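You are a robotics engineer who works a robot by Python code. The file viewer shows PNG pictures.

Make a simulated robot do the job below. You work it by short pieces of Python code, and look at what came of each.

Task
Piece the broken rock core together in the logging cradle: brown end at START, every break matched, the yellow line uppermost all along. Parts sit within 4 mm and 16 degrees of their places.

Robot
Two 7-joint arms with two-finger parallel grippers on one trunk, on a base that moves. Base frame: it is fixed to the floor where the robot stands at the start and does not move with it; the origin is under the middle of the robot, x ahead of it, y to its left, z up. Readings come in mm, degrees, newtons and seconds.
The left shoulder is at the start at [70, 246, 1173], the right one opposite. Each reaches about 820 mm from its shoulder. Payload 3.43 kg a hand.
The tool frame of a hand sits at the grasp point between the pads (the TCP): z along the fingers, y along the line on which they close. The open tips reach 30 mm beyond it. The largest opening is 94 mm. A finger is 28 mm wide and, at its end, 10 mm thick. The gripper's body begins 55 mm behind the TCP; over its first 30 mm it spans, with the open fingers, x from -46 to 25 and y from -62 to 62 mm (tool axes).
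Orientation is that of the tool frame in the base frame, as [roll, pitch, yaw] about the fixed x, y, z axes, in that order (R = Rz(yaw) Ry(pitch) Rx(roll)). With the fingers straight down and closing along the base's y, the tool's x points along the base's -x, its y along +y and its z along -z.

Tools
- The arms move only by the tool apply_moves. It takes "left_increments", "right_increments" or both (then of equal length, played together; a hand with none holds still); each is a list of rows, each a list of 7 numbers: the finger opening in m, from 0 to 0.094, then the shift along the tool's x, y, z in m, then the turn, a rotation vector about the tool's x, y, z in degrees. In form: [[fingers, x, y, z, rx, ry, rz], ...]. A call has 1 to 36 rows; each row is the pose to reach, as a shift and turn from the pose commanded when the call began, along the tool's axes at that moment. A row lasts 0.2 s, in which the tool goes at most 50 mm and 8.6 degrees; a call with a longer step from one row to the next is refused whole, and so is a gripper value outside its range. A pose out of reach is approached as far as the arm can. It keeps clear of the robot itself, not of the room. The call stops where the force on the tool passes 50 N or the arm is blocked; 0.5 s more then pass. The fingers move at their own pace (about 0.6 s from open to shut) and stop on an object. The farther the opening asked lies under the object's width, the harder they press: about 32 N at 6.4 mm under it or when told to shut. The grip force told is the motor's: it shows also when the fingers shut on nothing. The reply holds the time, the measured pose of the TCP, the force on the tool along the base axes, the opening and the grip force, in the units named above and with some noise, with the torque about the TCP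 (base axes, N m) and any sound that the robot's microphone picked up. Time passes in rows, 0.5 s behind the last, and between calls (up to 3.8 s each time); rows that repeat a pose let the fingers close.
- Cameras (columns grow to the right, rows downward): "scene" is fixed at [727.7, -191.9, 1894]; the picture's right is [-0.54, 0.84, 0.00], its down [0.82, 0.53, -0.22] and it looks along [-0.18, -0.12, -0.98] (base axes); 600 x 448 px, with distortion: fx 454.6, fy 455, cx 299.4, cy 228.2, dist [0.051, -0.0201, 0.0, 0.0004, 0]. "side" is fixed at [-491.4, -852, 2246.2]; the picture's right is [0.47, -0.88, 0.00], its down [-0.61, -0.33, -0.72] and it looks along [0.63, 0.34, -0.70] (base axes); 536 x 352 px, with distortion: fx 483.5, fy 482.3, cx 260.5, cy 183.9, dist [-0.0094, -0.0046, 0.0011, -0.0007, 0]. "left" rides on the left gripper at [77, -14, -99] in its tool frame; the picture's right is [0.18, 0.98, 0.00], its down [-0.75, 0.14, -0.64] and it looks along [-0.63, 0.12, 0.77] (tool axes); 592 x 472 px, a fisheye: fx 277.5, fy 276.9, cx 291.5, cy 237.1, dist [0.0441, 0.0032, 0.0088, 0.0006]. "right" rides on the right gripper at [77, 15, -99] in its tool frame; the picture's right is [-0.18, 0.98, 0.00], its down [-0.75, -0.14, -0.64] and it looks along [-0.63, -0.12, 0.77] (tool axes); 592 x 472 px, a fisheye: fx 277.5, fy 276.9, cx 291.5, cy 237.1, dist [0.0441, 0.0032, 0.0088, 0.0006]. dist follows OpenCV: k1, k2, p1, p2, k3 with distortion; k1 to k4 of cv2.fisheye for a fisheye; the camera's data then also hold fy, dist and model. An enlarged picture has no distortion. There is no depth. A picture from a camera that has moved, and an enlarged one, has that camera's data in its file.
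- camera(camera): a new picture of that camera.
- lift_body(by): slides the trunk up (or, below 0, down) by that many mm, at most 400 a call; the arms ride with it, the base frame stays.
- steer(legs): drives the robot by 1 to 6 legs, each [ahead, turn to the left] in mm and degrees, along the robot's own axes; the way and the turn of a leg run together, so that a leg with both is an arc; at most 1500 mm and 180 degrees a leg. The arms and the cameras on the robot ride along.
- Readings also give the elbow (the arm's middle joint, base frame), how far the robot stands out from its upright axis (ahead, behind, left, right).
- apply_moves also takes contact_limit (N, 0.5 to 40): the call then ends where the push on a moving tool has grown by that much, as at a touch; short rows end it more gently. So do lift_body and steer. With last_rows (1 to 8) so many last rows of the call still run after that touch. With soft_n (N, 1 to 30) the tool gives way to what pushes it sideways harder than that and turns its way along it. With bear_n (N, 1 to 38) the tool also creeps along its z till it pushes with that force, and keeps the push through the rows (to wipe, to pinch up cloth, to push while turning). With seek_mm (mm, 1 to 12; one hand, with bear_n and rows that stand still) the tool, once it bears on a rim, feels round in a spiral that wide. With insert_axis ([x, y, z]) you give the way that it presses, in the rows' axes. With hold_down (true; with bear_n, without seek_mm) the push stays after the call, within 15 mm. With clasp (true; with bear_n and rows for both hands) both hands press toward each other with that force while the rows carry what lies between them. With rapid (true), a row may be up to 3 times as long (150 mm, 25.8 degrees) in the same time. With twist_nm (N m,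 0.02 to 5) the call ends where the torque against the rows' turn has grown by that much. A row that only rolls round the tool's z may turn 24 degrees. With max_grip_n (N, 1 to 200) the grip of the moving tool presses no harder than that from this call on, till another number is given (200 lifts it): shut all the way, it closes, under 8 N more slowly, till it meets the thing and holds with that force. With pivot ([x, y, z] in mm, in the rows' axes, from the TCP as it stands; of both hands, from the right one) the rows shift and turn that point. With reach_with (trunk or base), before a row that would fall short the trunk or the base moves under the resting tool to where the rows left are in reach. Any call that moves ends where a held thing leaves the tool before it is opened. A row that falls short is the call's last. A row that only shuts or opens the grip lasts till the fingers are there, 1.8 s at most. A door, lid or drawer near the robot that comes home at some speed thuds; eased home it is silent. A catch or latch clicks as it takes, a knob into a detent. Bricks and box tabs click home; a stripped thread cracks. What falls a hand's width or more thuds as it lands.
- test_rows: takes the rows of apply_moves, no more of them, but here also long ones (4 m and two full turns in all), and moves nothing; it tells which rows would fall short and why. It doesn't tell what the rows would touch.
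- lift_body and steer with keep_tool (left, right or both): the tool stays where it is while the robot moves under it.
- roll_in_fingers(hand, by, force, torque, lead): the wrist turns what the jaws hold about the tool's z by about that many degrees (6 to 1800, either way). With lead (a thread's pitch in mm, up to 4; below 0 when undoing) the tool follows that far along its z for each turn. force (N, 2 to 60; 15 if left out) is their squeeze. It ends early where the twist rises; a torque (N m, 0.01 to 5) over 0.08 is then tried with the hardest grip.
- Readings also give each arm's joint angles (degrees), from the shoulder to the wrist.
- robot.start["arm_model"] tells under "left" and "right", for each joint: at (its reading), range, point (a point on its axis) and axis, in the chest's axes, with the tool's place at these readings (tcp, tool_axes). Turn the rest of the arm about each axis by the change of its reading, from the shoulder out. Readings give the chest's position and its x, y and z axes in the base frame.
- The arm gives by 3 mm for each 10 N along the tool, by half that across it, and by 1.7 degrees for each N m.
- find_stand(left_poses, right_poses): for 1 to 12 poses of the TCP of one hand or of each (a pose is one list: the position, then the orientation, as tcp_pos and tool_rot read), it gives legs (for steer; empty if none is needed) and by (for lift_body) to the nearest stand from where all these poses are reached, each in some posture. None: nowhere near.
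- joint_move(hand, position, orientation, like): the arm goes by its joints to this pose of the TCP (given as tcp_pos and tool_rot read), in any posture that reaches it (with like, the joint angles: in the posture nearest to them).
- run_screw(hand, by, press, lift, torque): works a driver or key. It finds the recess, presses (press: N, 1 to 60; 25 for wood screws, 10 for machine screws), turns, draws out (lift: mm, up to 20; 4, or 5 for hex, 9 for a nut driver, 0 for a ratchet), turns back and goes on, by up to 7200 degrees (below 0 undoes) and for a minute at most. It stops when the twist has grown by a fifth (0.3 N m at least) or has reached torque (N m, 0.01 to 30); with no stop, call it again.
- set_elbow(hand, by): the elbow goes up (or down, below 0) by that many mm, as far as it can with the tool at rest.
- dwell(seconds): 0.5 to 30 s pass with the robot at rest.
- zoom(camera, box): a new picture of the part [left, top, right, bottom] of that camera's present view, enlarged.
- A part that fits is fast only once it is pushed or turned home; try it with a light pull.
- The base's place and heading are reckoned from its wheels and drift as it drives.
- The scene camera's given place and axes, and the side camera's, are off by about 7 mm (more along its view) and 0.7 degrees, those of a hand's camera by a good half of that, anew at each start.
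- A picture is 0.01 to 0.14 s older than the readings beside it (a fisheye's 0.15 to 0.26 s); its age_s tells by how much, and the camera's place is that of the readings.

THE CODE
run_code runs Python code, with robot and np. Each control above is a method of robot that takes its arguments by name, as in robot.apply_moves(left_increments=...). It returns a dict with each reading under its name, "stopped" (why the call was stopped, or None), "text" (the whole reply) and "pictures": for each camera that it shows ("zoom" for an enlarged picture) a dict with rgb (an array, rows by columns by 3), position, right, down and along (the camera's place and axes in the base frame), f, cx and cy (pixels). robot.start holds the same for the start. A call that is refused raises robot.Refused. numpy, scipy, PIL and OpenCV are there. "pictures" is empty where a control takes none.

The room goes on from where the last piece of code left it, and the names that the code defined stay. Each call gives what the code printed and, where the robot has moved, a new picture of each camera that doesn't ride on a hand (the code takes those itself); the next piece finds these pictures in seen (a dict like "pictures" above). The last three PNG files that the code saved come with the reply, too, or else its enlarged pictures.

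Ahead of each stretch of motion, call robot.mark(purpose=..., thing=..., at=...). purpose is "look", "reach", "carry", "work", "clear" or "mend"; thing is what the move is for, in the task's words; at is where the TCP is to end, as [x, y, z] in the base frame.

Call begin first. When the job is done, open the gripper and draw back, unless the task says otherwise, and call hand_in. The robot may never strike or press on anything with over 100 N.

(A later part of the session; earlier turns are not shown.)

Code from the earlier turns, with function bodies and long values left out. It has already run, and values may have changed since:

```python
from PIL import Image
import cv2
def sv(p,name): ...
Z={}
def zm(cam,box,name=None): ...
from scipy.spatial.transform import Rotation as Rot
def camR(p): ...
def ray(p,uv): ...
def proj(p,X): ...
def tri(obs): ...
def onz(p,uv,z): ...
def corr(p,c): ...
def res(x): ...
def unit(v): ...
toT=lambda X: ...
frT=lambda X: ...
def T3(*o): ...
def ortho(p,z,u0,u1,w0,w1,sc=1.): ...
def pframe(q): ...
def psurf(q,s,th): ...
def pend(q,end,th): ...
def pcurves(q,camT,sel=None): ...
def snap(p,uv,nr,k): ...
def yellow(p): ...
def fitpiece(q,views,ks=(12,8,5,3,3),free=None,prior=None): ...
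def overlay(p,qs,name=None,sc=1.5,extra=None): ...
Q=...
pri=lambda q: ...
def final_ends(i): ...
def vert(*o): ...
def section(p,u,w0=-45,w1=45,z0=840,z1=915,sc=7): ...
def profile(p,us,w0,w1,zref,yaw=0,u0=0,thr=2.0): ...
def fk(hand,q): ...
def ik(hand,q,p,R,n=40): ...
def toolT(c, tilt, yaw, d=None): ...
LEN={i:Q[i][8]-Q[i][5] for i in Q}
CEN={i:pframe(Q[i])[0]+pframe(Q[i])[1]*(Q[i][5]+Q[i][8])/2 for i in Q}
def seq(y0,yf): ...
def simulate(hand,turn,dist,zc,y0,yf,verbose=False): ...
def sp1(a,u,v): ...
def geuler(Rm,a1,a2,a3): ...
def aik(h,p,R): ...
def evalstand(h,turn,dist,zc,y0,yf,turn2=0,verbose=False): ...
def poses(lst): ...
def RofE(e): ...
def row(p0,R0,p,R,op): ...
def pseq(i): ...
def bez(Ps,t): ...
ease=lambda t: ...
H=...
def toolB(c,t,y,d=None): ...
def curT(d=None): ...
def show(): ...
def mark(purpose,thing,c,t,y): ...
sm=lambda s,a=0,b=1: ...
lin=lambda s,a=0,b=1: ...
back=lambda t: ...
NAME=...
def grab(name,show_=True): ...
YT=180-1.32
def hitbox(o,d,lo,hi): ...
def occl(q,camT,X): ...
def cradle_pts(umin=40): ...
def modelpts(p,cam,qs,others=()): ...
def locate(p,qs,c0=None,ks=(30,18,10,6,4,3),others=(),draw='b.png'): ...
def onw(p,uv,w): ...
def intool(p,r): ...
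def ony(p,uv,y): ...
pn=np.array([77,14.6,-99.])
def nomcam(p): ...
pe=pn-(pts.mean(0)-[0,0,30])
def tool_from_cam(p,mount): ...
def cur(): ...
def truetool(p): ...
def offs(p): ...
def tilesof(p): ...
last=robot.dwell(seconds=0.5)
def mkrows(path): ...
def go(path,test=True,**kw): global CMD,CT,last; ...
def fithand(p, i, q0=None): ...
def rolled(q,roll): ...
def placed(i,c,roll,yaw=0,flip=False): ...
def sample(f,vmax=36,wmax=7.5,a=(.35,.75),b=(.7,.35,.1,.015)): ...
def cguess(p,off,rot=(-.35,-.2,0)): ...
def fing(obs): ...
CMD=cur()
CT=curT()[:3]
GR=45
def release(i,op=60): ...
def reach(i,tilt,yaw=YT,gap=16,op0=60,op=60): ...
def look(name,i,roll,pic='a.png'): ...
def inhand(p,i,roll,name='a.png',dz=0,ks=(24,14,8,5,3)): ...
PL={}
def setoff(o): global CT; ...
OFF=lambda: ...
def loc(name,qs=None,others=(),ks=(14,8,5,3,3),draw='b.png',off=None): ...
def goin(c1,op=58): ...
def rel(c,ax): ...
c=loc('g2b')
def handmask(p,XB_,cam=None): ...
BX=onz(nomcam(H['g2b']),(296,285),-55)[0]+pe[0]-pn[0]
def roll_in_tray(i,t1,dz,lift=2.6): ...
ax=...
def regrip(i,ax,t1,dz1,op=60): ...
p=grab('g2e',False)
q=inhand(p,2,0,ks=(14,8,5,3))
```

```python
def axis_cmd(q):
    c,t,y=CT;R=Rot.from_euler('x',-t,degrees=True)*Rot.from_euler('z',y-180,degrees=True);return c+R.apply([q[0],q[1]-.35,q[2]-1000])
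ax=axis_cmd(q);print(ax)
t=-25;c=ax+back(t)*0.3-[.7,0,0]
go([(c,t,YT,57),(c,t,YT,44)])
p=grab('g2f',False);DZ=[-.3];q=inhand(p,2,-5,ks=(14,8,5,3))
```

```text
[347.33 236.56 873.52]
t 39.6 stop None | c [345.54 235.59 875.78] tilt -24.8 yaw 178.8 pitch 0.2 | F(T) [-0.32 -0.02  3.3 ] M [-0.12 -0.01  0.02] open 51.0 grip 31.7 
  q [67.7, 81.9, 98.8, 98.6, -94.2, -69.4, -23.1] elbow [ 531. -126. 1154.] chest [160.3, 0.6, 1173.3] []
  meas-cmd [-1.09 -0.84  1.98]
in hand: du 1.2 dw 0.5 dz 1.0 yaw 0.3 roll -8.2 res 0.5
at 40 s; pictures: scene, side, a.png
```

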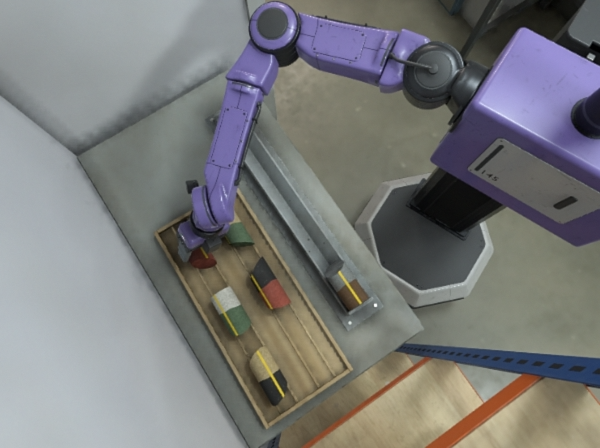

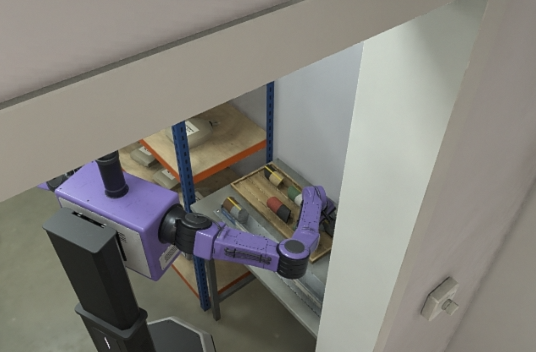

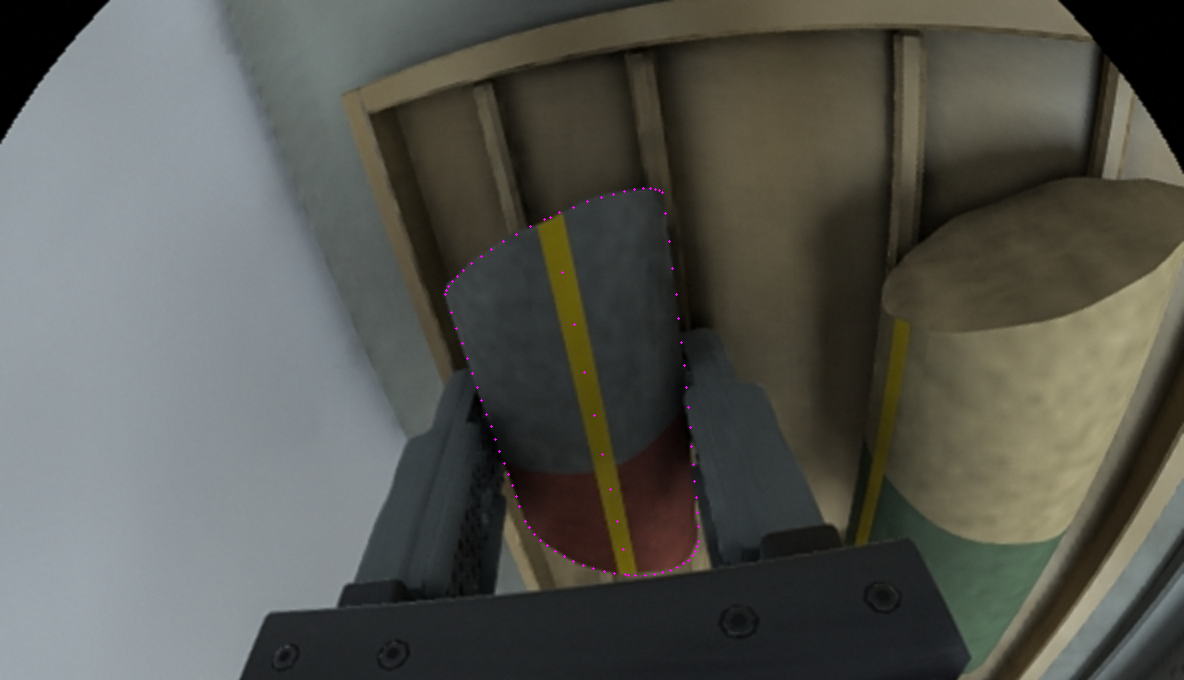

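```python
qh=q.copy();ZC=897.;CW=.6
setoff([3.0,-0.2,2.1])
UP={1:PL[1][0]}
for i in range(2,7): UP[i]=UP[i-1]+(LEN[i-1]+LEN[i])/2
print(UP)
def clearance(path,i,qh,obst):
    th=np.radians(np.arange(0,360,20.));X=np.vstack([psurf(qh,pend(qh,0,th)*(1-f)+pend(qh,1,th)*f,th) for f in np.linspace(0,1,7)])-[0,0,1000]
    X=np.vstack([X,[[x,y,-8] for x in(-14,14) for y in(-36,36)]]);out=[]
    for c,t,y,_ in path:
        Y=(Rot.from_euler('x',-t,degrees=True)*Rot.from_euler('z',y-180,degrees=True)).apply(X)+c;m=999
        for q in obst:
            cc,e,n,z=pframe(q);s=(Y-cc)@e;a=(Y-cc)@n;b=(Y-cc)@z
            m=min(m,np.max([np.hypot(a,b)-q[4],.85*(q[5]+q[6]*a+q[7]*b-s),.85*(s-q[8]-q[9]*a-q[10]*b)],0).min())
        out.append(round(m))
    return out
del Q[2]
c0,t0,y0=CT;c1=np.array([UP[2]+1.2+9,CW,ZC+10]);top=950
def f(s):
    xy=c0[:2]+(c1[:2]-c0[:2])*np.array([sm(s,.08,.92),sm(s,.1,.9)]);z=c0[2]+(top-c0[2])*(1-(1-lin(s,0,.2))**2)+(c1[2]-top)*lin(s,.78,1)**2
    return np.r_[xy,z]+[10*np.sin(np.pi*lin(s,.7,1)),0,0],t0+(-7-t0)*sm(s,0.02,.4),y0+(359.7-y0)*lin(s,.09,.9),44
path=sample(f,wmax=8.2);print(len(path),clearance(path,2,qh,list(Q.values())+[PL[1]]));print([np.round(x[0]).tolist() for x in path[:6]+path[-8:]])
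print(robot.test_rows(right_increments=mkrows(path))['text'])
```

```text
{1: np.float64(82.22077581342201), 2: np.float64(171.85892027530068), 3: np.float64(260.9841121403758), 4: np.float64(349.8051517460159), 5: np.float64(438.67445006719885), 6: np.float64(529.7005775368863)}
29 [39, 41, 48, 51, 48, 40, 33, 26, 21, 20, 21, 23, 25, 27, 29, 33, 39, 48, 58, 60, 53, 48, 44, 39, 35, 23, 14, 12, 12]
[[344.0, 235.0, 890.0], [344.0, 235.0, 916.0], [343.0, 235.0, 936.0], [341.0, 233.0, 945.0], [337.0, 228.0, 949.0], [333.0, 222.0, 950.0], [201.0, 14.0, 950.0], [198.0, 7.0, 949.0], [195.0, 3.0, 945.0], [192.0, 1.0, 939.0], [187.0, 1.0, 923.0], [183.0, 1.0, 911.0], [182.0, 1.0, 908.0], [182.0, 1.0, 907.0]]
right hand would fall short: row 26 (row 26: joint 4 at its end (1 is at the shoulder); short by 13.0 mm and 262.0 degrees; another posture of the arm reaches the last pose; with reach_with the robot looks for a place from which the rows are in reach)
at 40 s; pictures: scene, side
```

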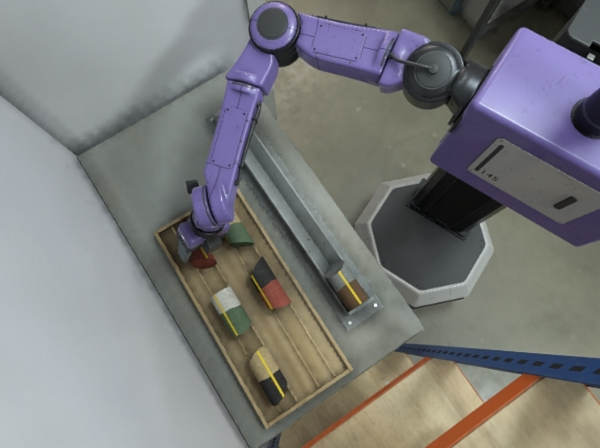

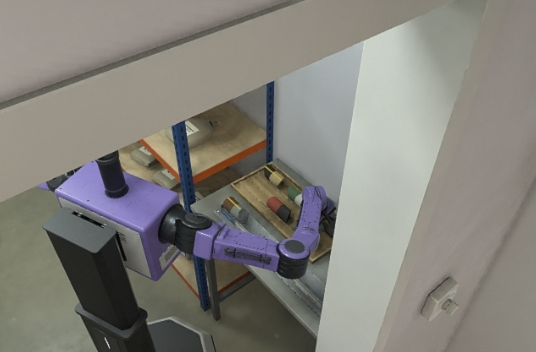

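```python
def mkrows(path):
    rows=[row(*CMD,*toolB(c,t,y),op) for c,t,y,op in path];prev=np.zeros(3)
    for r_ in rows:
        v=np.array(r_[4:]);n=np.linalg.norm(v)
        if n>90:
            w=v*(n-360)/n
            if np.linalg.norm(w-prev)<np.linalg.norm(v-prev): v=w
        r_[4:]=list(map(float,v));prev=v
    return rows
top=946
path=sample(f,wmax=8.1,vmax=27,a=(.25,.7));print(len(path),min(clearance(path,2,qh,list(Q.values())+[PL[1]])))
mark('carry',NAME[2],[UP[2]+1.2,CW,ZC],-7,360)
go(path)
p=grab('hp2',False);DZ=[1];q=inhand(p,2,-8,ks=(14,8,5,3))
```

```text
30 12
t 45.9 stop None | c [182.82  -1.26 907.71] tilt -6.9 yaw 359.8 pitch 0.1 | F(T) [ 0.82 -0.41 -3.4 ] M [-0.03 -0.03  0.02] open 50.8 grip 32.0 
  q [64.6, 75.3, 106.2, 135.3, -73.8, -105.9, -154.0] elbow [ 512. -103. 1138.] chest [161.1, 0.0, 1173.4] []
  meas-cmd [ 0.76 -1.86  0.71]
in hand: du 1.1 dw 0.6 dz 0.9 yaw 0.3 roll -8.3 res 0.47
at 46 s; pictures: scene, side, a.png
```

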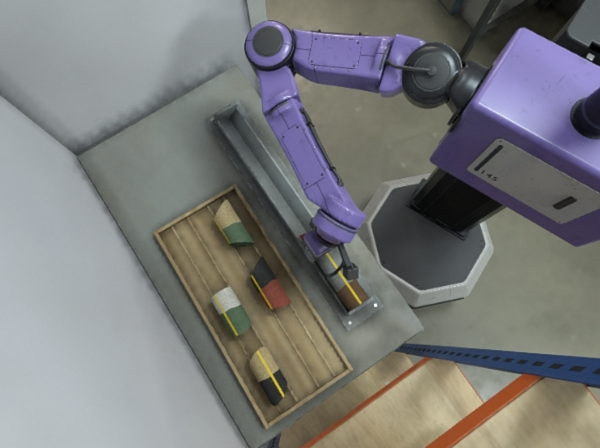

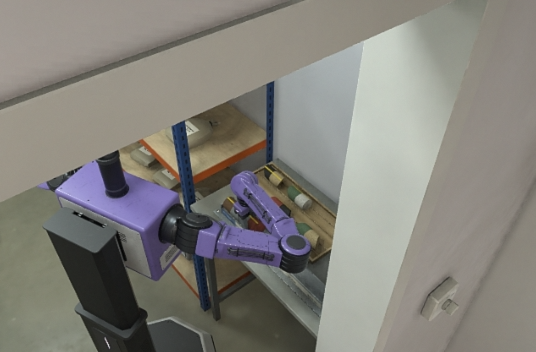

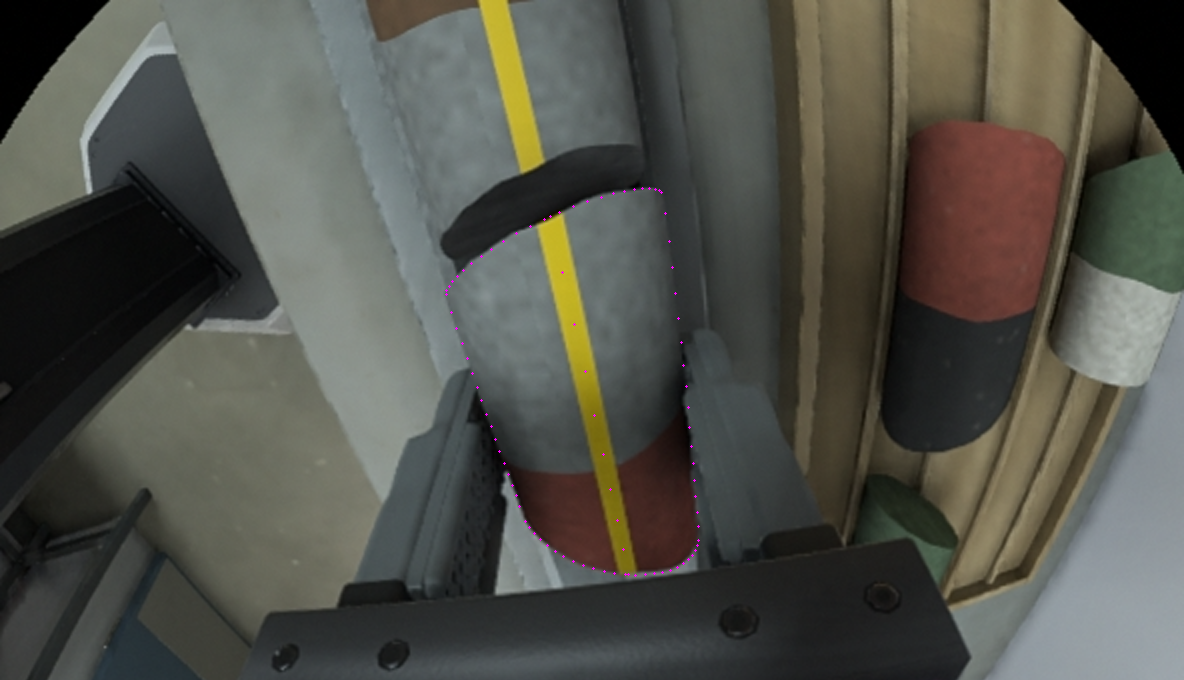

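```python
ROT=(-.35,-.22,0.05)
def fitfixed(p,q0,tl=(1,),ks=(14,8,5,3),free=(0,1,2,11),hide=None,name='b.png'):
    p['c']=cguess(p,OFF(),ROT);T=tilesof(p)
    if hide is not None:
        for t in T:
            th=np.radians(np.arange(0,360,10.));X=np.vstack([psurf(hide,pend(hide,e,th),th) for e in(0,1)]);uv=proj(t,frT(X))
            m=np.zeros((592,592),np.uint8);cv2.fillConvexPoly(m,cv2.convexHull(np.clip(uv,-9000,9000).astype(np.int32)),1);t['mask']=t['mask']&(cv2.dilate(m,np.ones((19,19),np.uint8))==0)
    q,e=fitpiece(q0,[T[k] for k in tl],ks=ks,free=list(free));print('seen',q[[0,1,2,3,11]],'model',q0[[0,1,2,3,11]],'diff',(q-q0)[:3],round(e,2))
    if name: Image.fromarray(np.hstack([overlay(T[k],[q],sc=1.2) for k in tl])).save(name)
    return q
def heldT(i,qh):
    c,t,y,_=curT();R=Rot.from_euler('x',-t,degrees=True)*Rot.from_euler('z',y-180,degrees=True);fl=abs(y-180)>90
    return placed(i,c+R.apply(qh[:3]-[0,0,1000]),t+(-qh[11] if fl else qh[11]),(y+qh[3]+90)%180-90,fl)
qh=q;hq=heldT(2,qh);print(hq)
s1=fitfixed(H['hp2'],PL[1],hide=hq,free=(0,1,2,3,11))
print('to move',s1[:3]+[UP[2]-UP[1],0,0]-hq[:3])
```

```text
[181.67  -1.93 908.53   0.02  25.9  -41.9   -0.23  -0.54  41.9    0.48  -0.06   1.33]
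seen [ 84.08  -1.09 900.56   0.15  -0.63] model [ 82.22   0.59 897.     0.04  -0.41] diff [ 1.86 -1.68  3.56] 0.39
to move [-7.95  0.84 -7.98]
at 46 s; pictures: b.png
```

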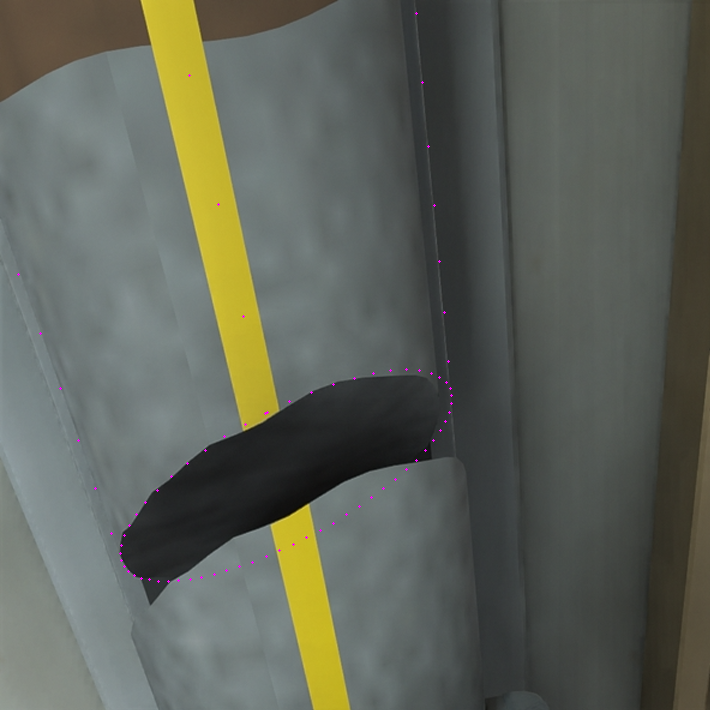

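```python
q0=PL[1].copy();q0[:2]+=[1.8,-2.5]
s1=fitfixed(H['hp2'],q0,hide=hq,free=(0,1,11),ks=(5,4,3));s1=fitfixed(H['hp2'],s1,hide=hq,free=(0,1,2,11),ks=(4,3))
mv=s1[:3]+[UP[2]-UP[1],0,0]-hq[:3];print('to move',mv)
```

```text
seen [ 84.75  -1.71 897.     0.04  -0.9 ] model [ 84.02  -1.91 897.     0.04  -0.41] diff [0.73 0.21 0.  ] 0.75
seen [ 84.88  -1.79 896.03   0.04  -0.73] model [ 84.75  -1.71 897.     0.04  -0.9 ] diff [ 0.13 -0.08 -0.97] 0.41
to move [ -7.15   0.14 -12.51]
at 46 s; pictures: b.png
```

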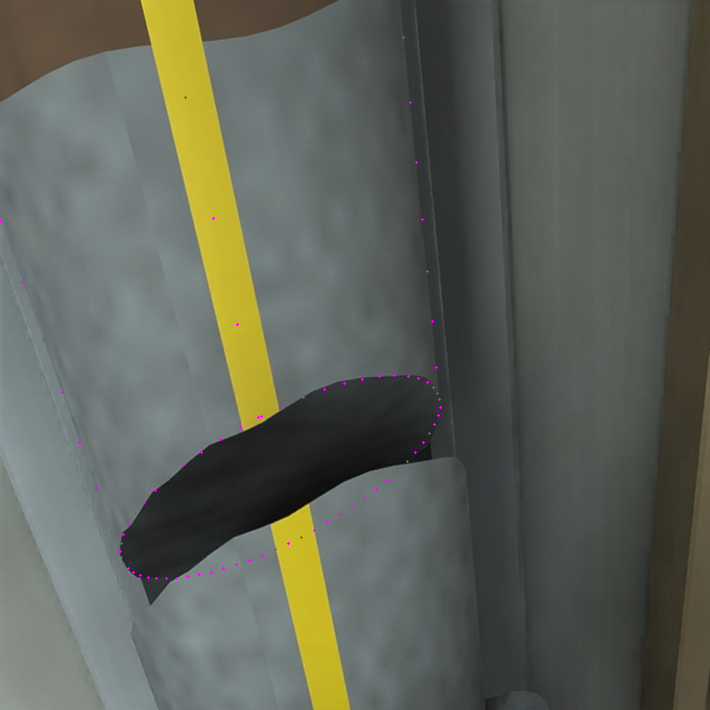

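```python
c0,t0,y0=CT
go([(c0+[du,.15,dz],t0,y0,44) for du,dz in [(-2.8,-3.8),(-5.3,-7.6),(-6.3,-9.5),(-6.8,-10.7),(-7.1,-11.7),(-7.4,-12.7),(-7.7,-13.7),(-8,-14.7)]],contact_limit=3)
p=grab('p2',False);qh=inhand(p,2,-8,ks=(8,5,3));hq=heldT(2,qh)
s1=fitfixed(p,s1,hide=hq,free=(0,1,11),ks=(8,5,3));print('to move',s1[:3]+[UP[2]-UP[1],0,0]-hq[:3])
Z['D6']=zm('side',[222,195,282,235],'c.png')
```

```text
t 47.4 stop stopped in row 5 (right hand): the force on the tool changed by as much as was asked; the commanded pose now lies on the row's line, as far along as the tool got | c [174.82   0.36 899.35] tilt -6.8 yaw 359.8 pitch 0.1 | F(T) [-0.22  0.01 -3.7 ] M [-0.01  0.02  0.  ] open 50.8 grip 31.9 
  q [64.2, 73.5, 105.1, 134.3, -75.5, -105.4, -153.4] elbow [ 508.  -98. 1134.] chest [161.2, 0.0, 1173.4] []
  meas-cmd [0. 0. 0.]
in hand: du 0.7 dw 0.5 dz 0.6 yaw 0.0 roll -8.2 res 0.37
numpy/_core/fromnumeric.py:3860: RuntimeWarning: Mean of empty slice.
  return _methods._mean(a, axis=axis, dtype=dtype,
numpy/_core/_methods.py:144: RuntimeWarning: invalid value encountered in scalar divide
  ret = ret.dtype.type(ret / rcount)
seen [ 39.87  -1.09 896.03   0.04  -1.48] model [ 84.88  -1.79 896.03   0.04  -0.73] diff [-45.01   0.71   0.  ] nan
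to move [-44.66  -0.92  -3.91]
at 47 s; pictures: scene, side, a.png, b.png, c.png
```

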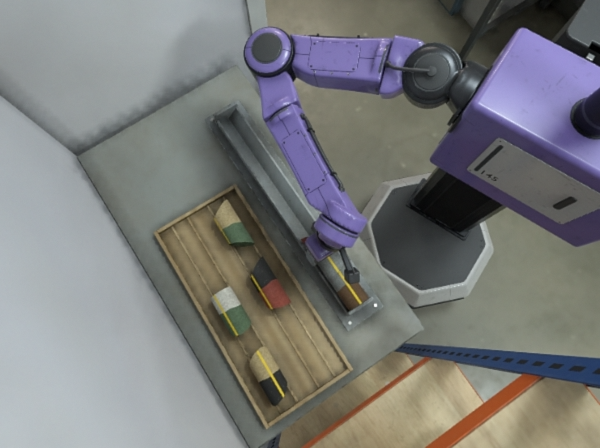

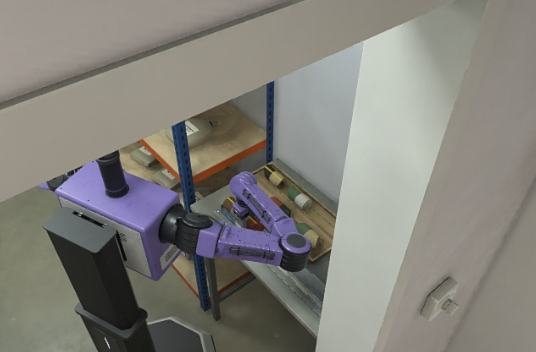

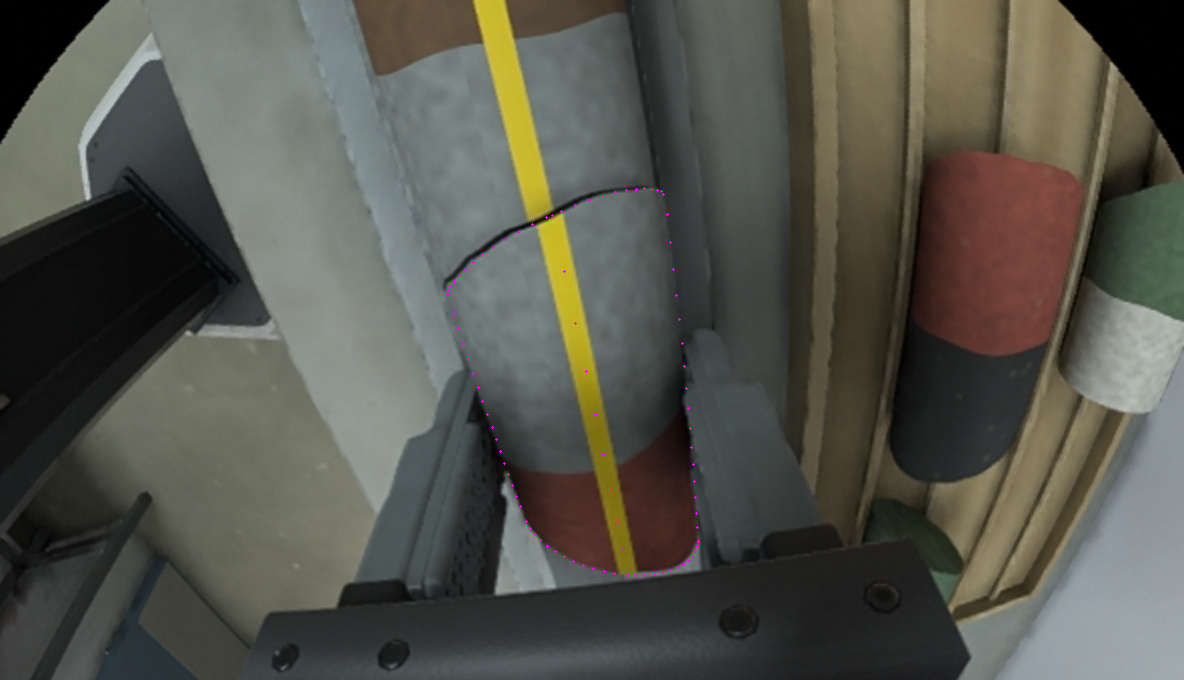

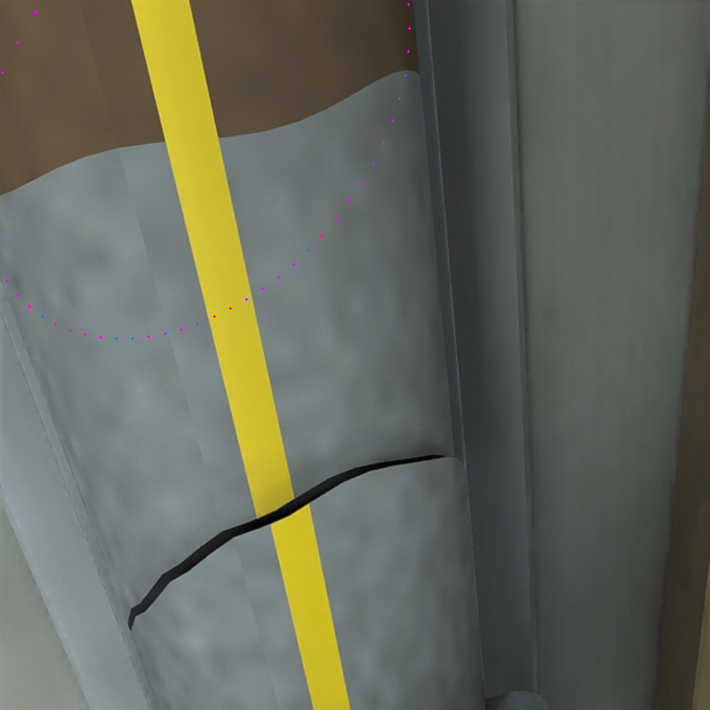

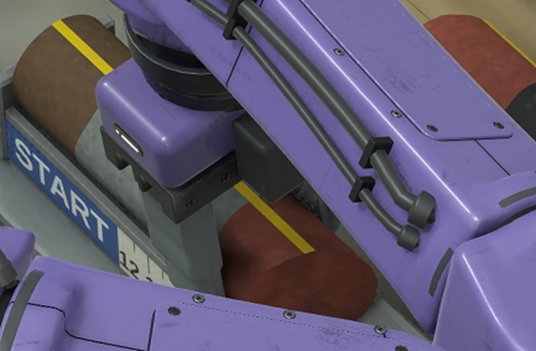

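```python
c0,t0,y0=CT;c=c0+[-.2,-.4,-.8];mark('clear',NAME[2],c,t0,y0)
go([(c,t0,y0,44),(c,t0,y0,50),(c,t0,y0,54),(c,t0,y0,60)])
p=grab('r2');sv(p['tiles'][1],'b.png')
```

```text
t 48.9 stop None | c [175.81  -0.79 898.56] tilt -6.9 yaw 359.7 pitch 0.0 | F(T) [-0.59  0.62  0.8 ] M [0.03 0.   0.03] open 60.4 grip 0.1 
  q [64.2, 73.5, 104.9, 134.3, -75.6, -105.3, -153.3] elbow [ 506. -100. 1131.] chest [160.8, 0.3, 1173.4] []
  meas-cmd [ 1.19 -0.75  0.  ]
at 49 s; pictures: scene, side, a.png, b.png
```

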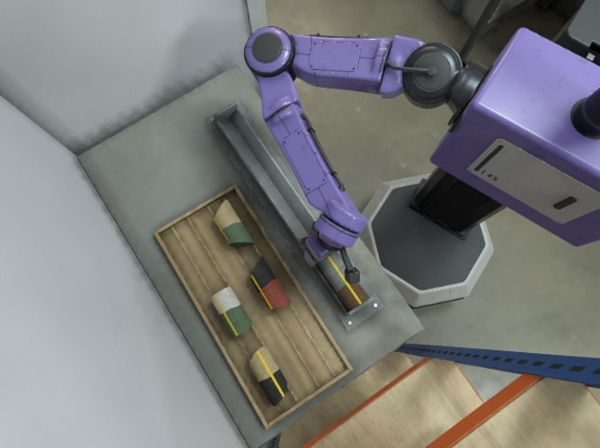

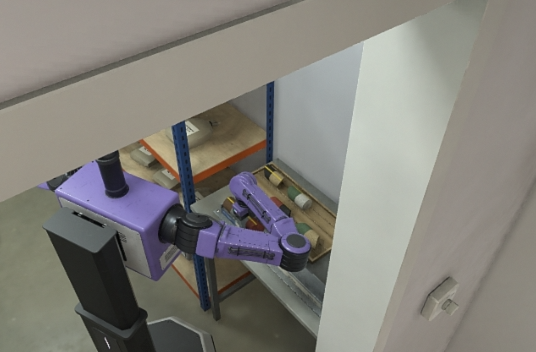

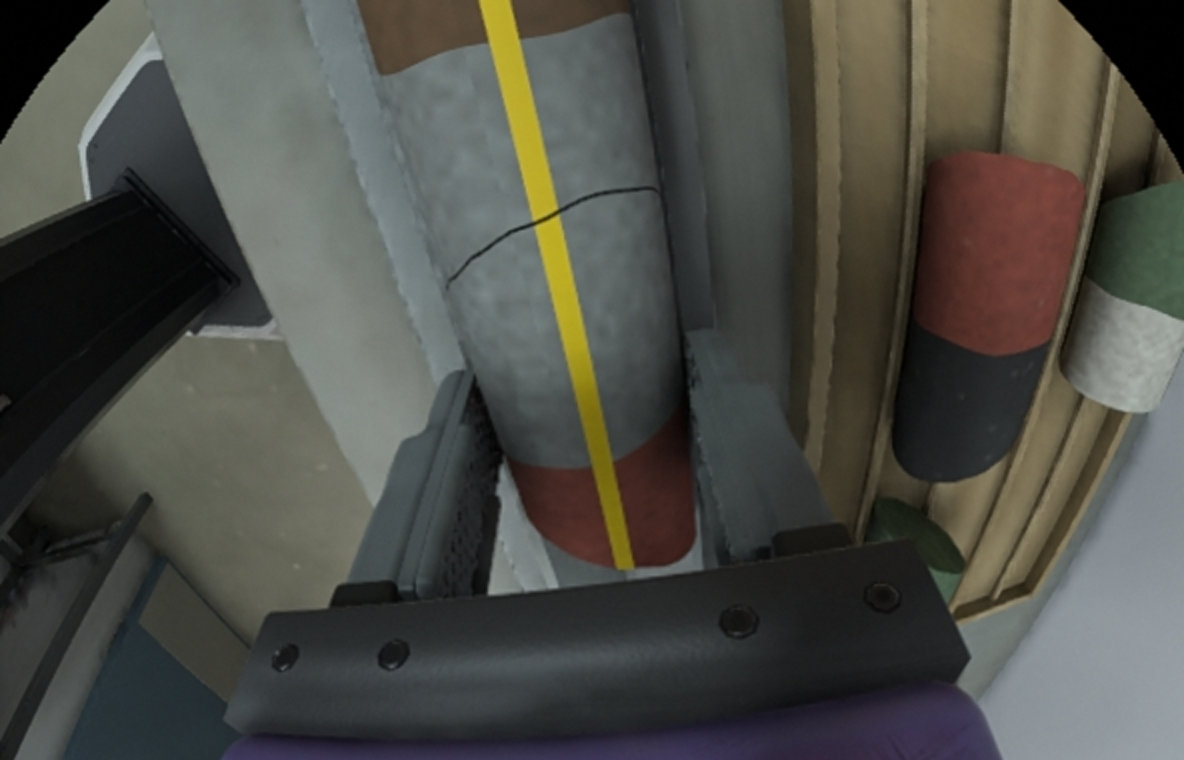

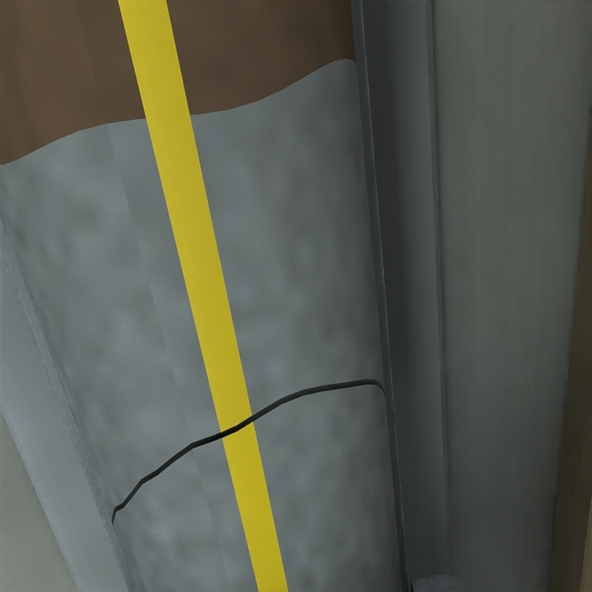

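```python
PL[2]=placed(2,[UP[2]+.8,CW,ZC],0,0,True)
Y=358.7
path=[(CT[0]+[0,0,50],-7,360,60),(CEN[3]+[0,0,60],15,Y,60),(CEN[3],15,Y,60),(CEN[3],-15,Y,60),(CEN[3],15,Y,60),(CEN[3]+[0,0,60],15,Y,60),([UP[3],0,940],0,360,60),([UP[3],0,897],0,360,60)]
print(robot.test_rows(right_increments=mkrows(path))['text'])
```

```text
right hand would fall short: row 8 (row 8: joint 7 at its end (1 is at the shoulder); short by 15.0 mm and 0.0 degrees; another posture of the arm reaches the last pose; with reach_with the robot looks for a place from which the rows are in reach)
at 49 s; pictures: scene, side
```

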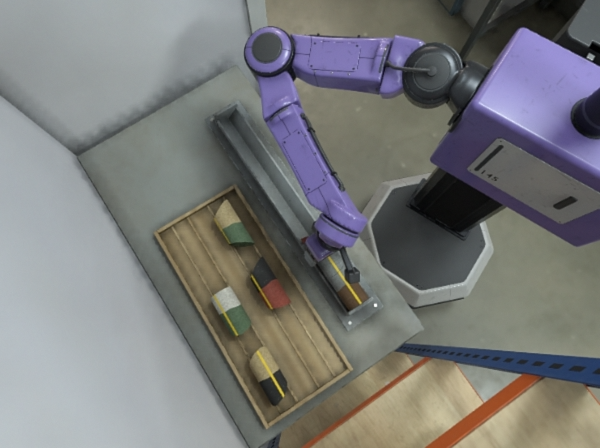

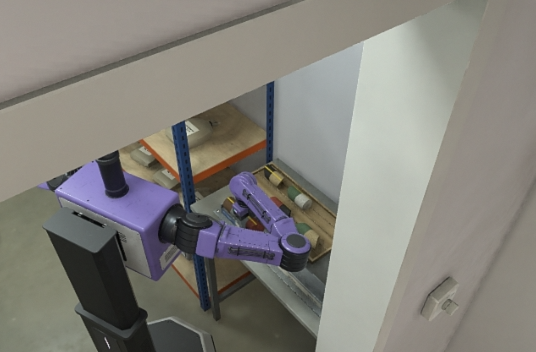

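```python
def fingerclear(path,obst):
    out=[]
    for c,t,y,op in path:
        X=np.array([[x,s*(op/2+d),z] for x in(-14,0,14) for s in(-1,1) for d in(0,5,11) for z in(-8.5,0,10)])
        Y=(Rot.from_euler('x',-t,degrees=True)*Rot.from_euler('z',y-180,degrees=True)).apply(X)+c;m=999
        for q in obst:
            cc,e,n,z=pframe(q);s=(Y-cc)@e;a=(Y-cc)@n;b=(Y-cc)@z
            m=min(m,np.max([np.hypot(a,b)-q[4],.85*(q[5]+q[6]*a+q[7]*b-s),.85*(s-q[8]-q[9]*a-q[10]*b)],0).min())
        out.append(round(m))
    return out
def reach_turn(i,tilt,yaw=YT,gap=14,op=60):
    c0,t0,y0=CT;c1=CEN[i]+back(tilt)*gap
    def f(s):
        return bez([c0,c0+back(t0)*55,c0+[0,0,90],c1+back(tilt)*75+[0,-15,10],c1+back(tilt)*45,c1],s),t0+(tilt-t0)*sm(s,.03,.45),y0+(yaw-y0)*lin(s,.16,.9),op
    return sample(f,wmax=8.0,vmax=32)
setoff([2.3,-1.0,5.6])
path=reach_turn(3,15);cl=fingerclear(path,list(Q.values())+list(PL.values()));print(len(path),cl)
rr_=np.array(mkrows(path));print(np.linalg.norm(np.diff(rr_[:,4:],axis=0),axis=1).max())
if min(cl)>=3:
    mark('reach',NAME[3],CEN[3],15,YT);go(path);c=loc('h3',others=list(PL.values()));rel(c,CEN[3])
```

```text
29 [4, 10, 14, 16, 19, 22, 26, 31, 35, 39, 43, 49, 56, 61, 51, 43, 36, 32, 29, 26, 23, 19, 17, 15, 13, 9, 5, 5, 5]
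8.042496075998056
t 55.1 stop None | c [182.31 147.3  888.73] tilt 14.9 yaw 178.4 pitch 0.1 | F(T) [-0.33 -0.25  0.  ] M [0.   0.02 0.  ] open 60.4 grip 0.0 
  q [91.0, 52.7, 76.8, 80.5, -42.4, -106.1, -6.0] elbow [ 416.  -33. 1169.] chest [160.8, 0.2, 1173.5] []
  meas-cmd [ 0.93 -0.88  0.21]
n 287 med 0.52 c [-7.7  -0.63  4.16 -0.14  0.35  0.37] shift T [-0.5   6.79 -5.53] rot T [-0.46  0.22 -0.12]
offs [ 2.28 -4.46  4.68] true c [182.33 150.75 889.65]
piece rel. hand du,dw,dz [ -0.95  -2.22 -15.75] depth -11.0
at 55 s; pictures: scene, side, b.png
```

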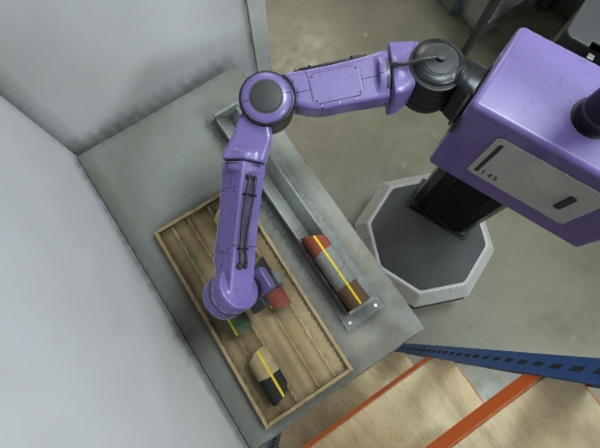

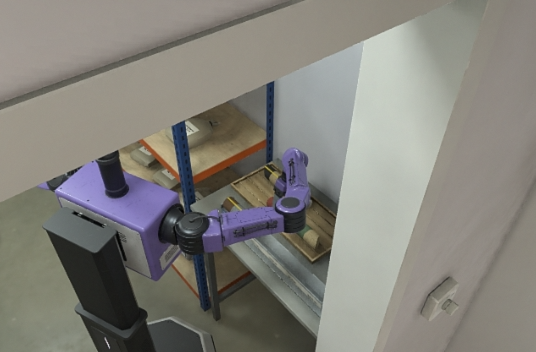

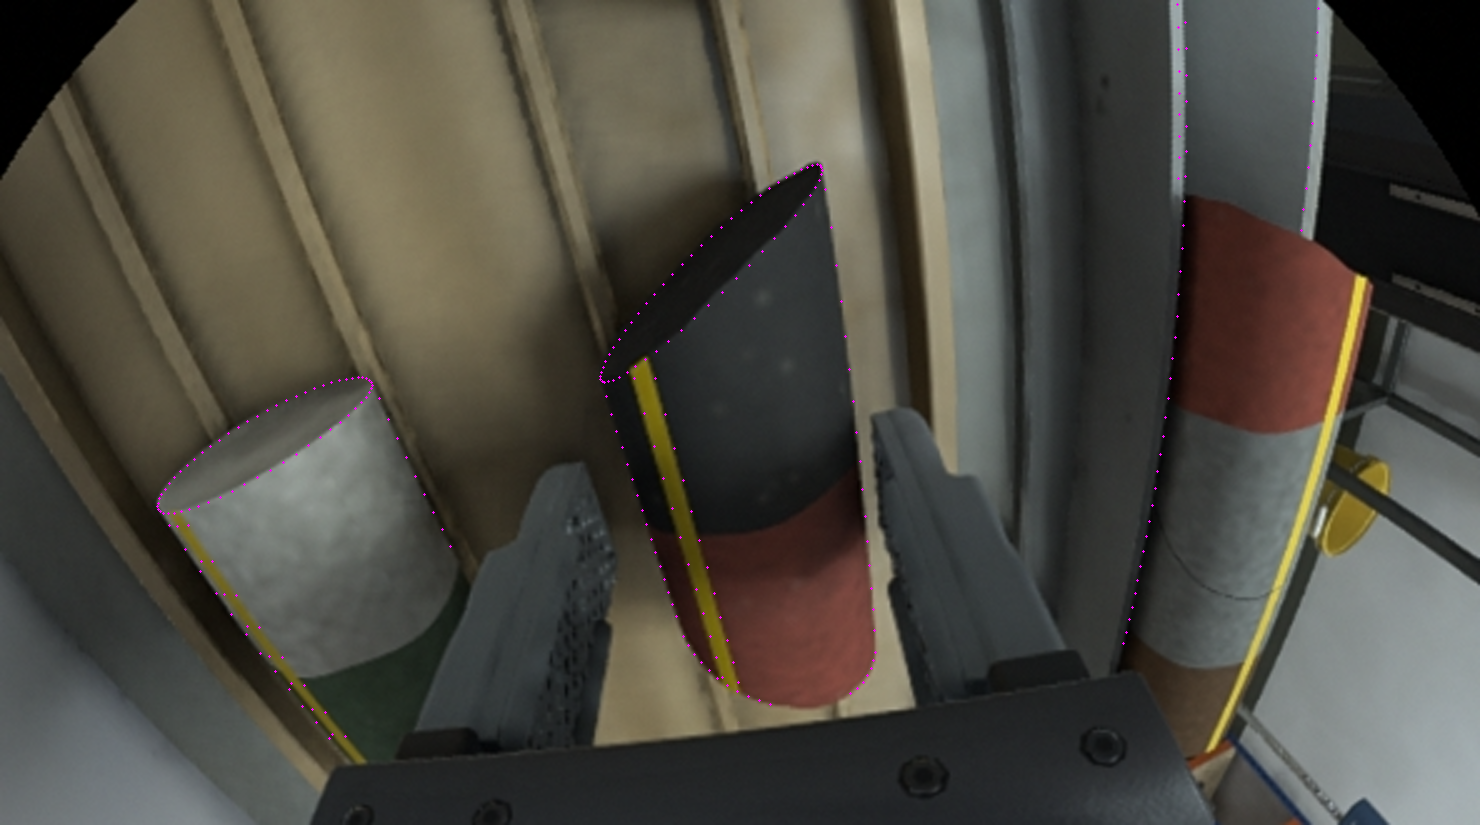

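```python
D=8.7;pe[2]-=4;CT=(CT[0]+4*back(CT[1]),CT[1],CT[2])
print([(k,offs(H[k]).round(1)) for k in('g1c','g1d','h2','h3')])
def rel(c,ax):
    t=curT()[1];v=Rot.from_euler('x',t,degrees=True).apply(ax-c);print('piece rel. hand du,dw,dz',v);return v
def ingrip(c1,op=57):
    c0,t,y=CT;go([(bez([c0,c1+back(t)*7,c1],s),t,y,op) for s in (.35,.75,.96,1)]+[(c1,t,y,44)])
setoff([2.3,-3.4,8.9])
ingrip(CEN[3]+[-.4,0,0]-back(15)*1.5,op=60)
p=grab('g3',False);DZ=[1];q=inhand(p,3,30,ks=(14,8,5,3))
```

```text
[('g1c', array([ 4.5, -2.3,  9.3])), ('g1d', array([ 3.4, -2.6,  9.6])), ('h2', array([ 0.3, -3.5,  9.4])), ('h3', array([ 2.3, -3.4,  8.5]))]
t 56.7 stop None | c [182.98 144.15 872.34] tilt 14.9 yaw 178.4 pitch 0.0 | F(T) [ 0.22 -0.78 -0.2 ] M [-0.02  0.1   0.02] open 50.9 grip 21.1 
  q [88.7, 53.4, 77.9, 82.1, -44.6, -104.4, -5.9] elbow [ 422.  -35. 1163.] chest [160.2, 0.8, 1172.4] []
  meas-cmd [ 2.   -0.02 -1.21]
in hand: du -0.3 dw 0.5 dz 1.8 yaw 0.3 roll 30.3 res 0.46
at 57 s; pictures: scene, side, a.png
```

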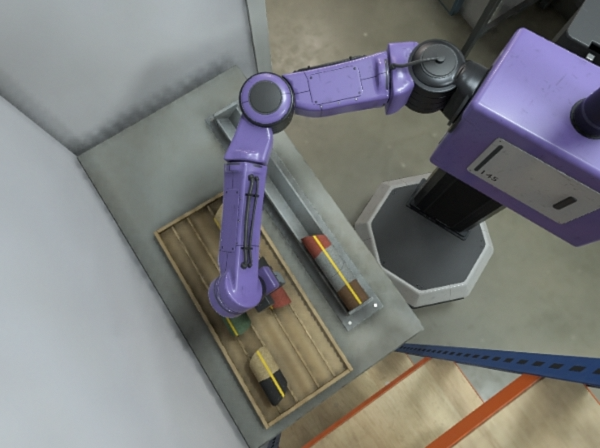

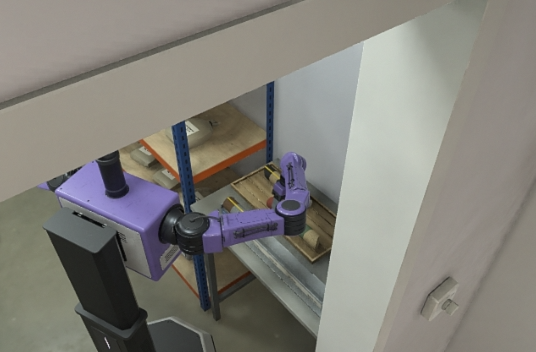

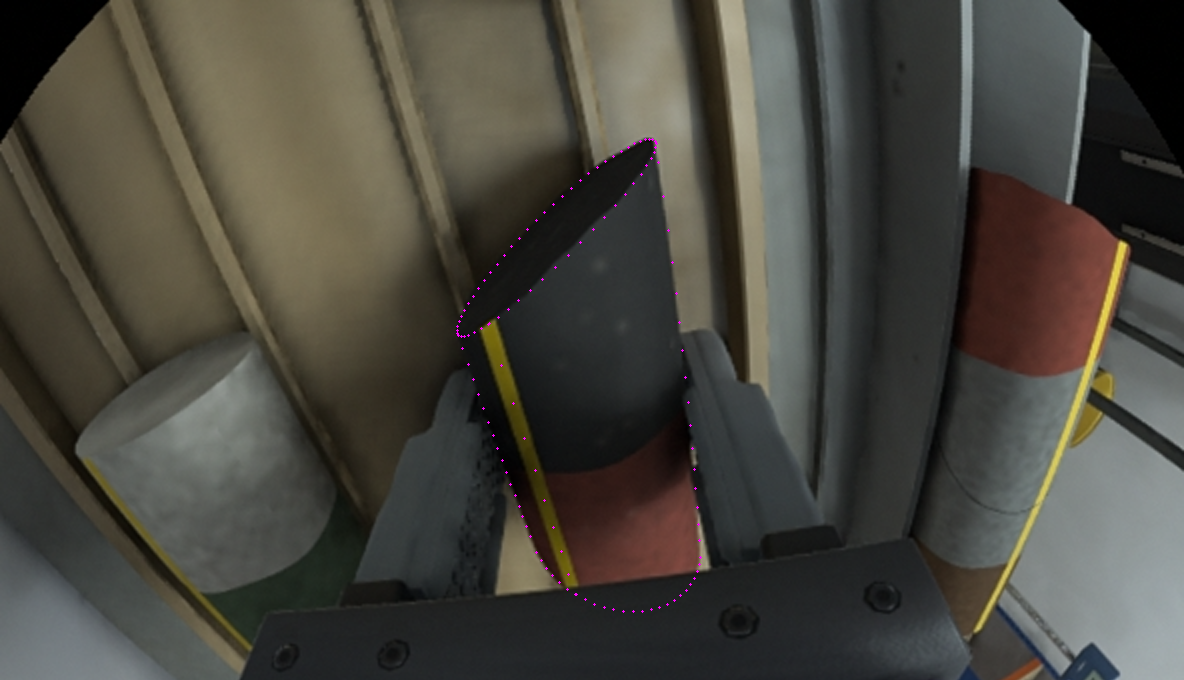

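```python
GR=44
def roll_in_tray(i,t1,dz,lift=2.8):
    c0,t0,y=CT;ax=c0+back(t0)*dz;mark('work',NAME[i]+' (roll the yellow line up)',ax-back(t1)*dz,t1,y)
    n=int(np.ceil(abs(t1-t0)/7.6));ts=[t0]+list(t0+(t1-t0)*np.arange(1,n+1)/n)+[t1];hs=[lift*.8]+[lift]*(n-1)+[lift*.7,-.4]
    go([(ax-back(t)*dz+[0,0,h],t,y,GR) for t,h in zip(ts,hs)]);return ax
ax=roll_in_tray(3,-15.3,q[2]-1000)
if last['right_contact_force'][2]>-3 and last['right_opening']>49:
    regrip(3,ax,15,1.3)
    p=grab('g3b',False);DZ=[1.3];q=inhand(p,3,0,ks=(14,8,5,3))
```

```text
t 58.3 stop None | c [182.35 145.19 873.07] tilt -15.4 yaw 178.8 pitch -0.5 | F(T) [-0.27  0.65  0.1 ] M [ 0.03 -0.28  0.08] open 50.8 grip 31.7 
  q [91.2, 65.3, 74.5, 110.3, -85.3, -84.9, 8.4] elbow [ 472.  -65. 1166.] chest [160.5, 0.8, 1172.5] []
  meas-cmd [ 1.37  0.09 -0.09]
t 60.0 stop None | c [181.16 144.89 874.6 ] tilt 14.9 yaw 178.5 pitch -0.2 | F(T) [0.63 0.05 0.5 ] M [0.03 0.01 0.01] open 56.8 grip 0.1 
  q [88.7, 53.1, 77.7, 81.8, -44.6, -104.4, -6.1] elbow [ 415.  -34. 1164.] chest [160.1, -0.2, 1173.5] []
  meas-cmd [0.18 0.59 0.59]
in hand: du -0.2 dw 0.0 dz 1.8 yaw 0.6 roll 0.4 res 0.48
at 60 s; pictures: scene, side, a.png
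```

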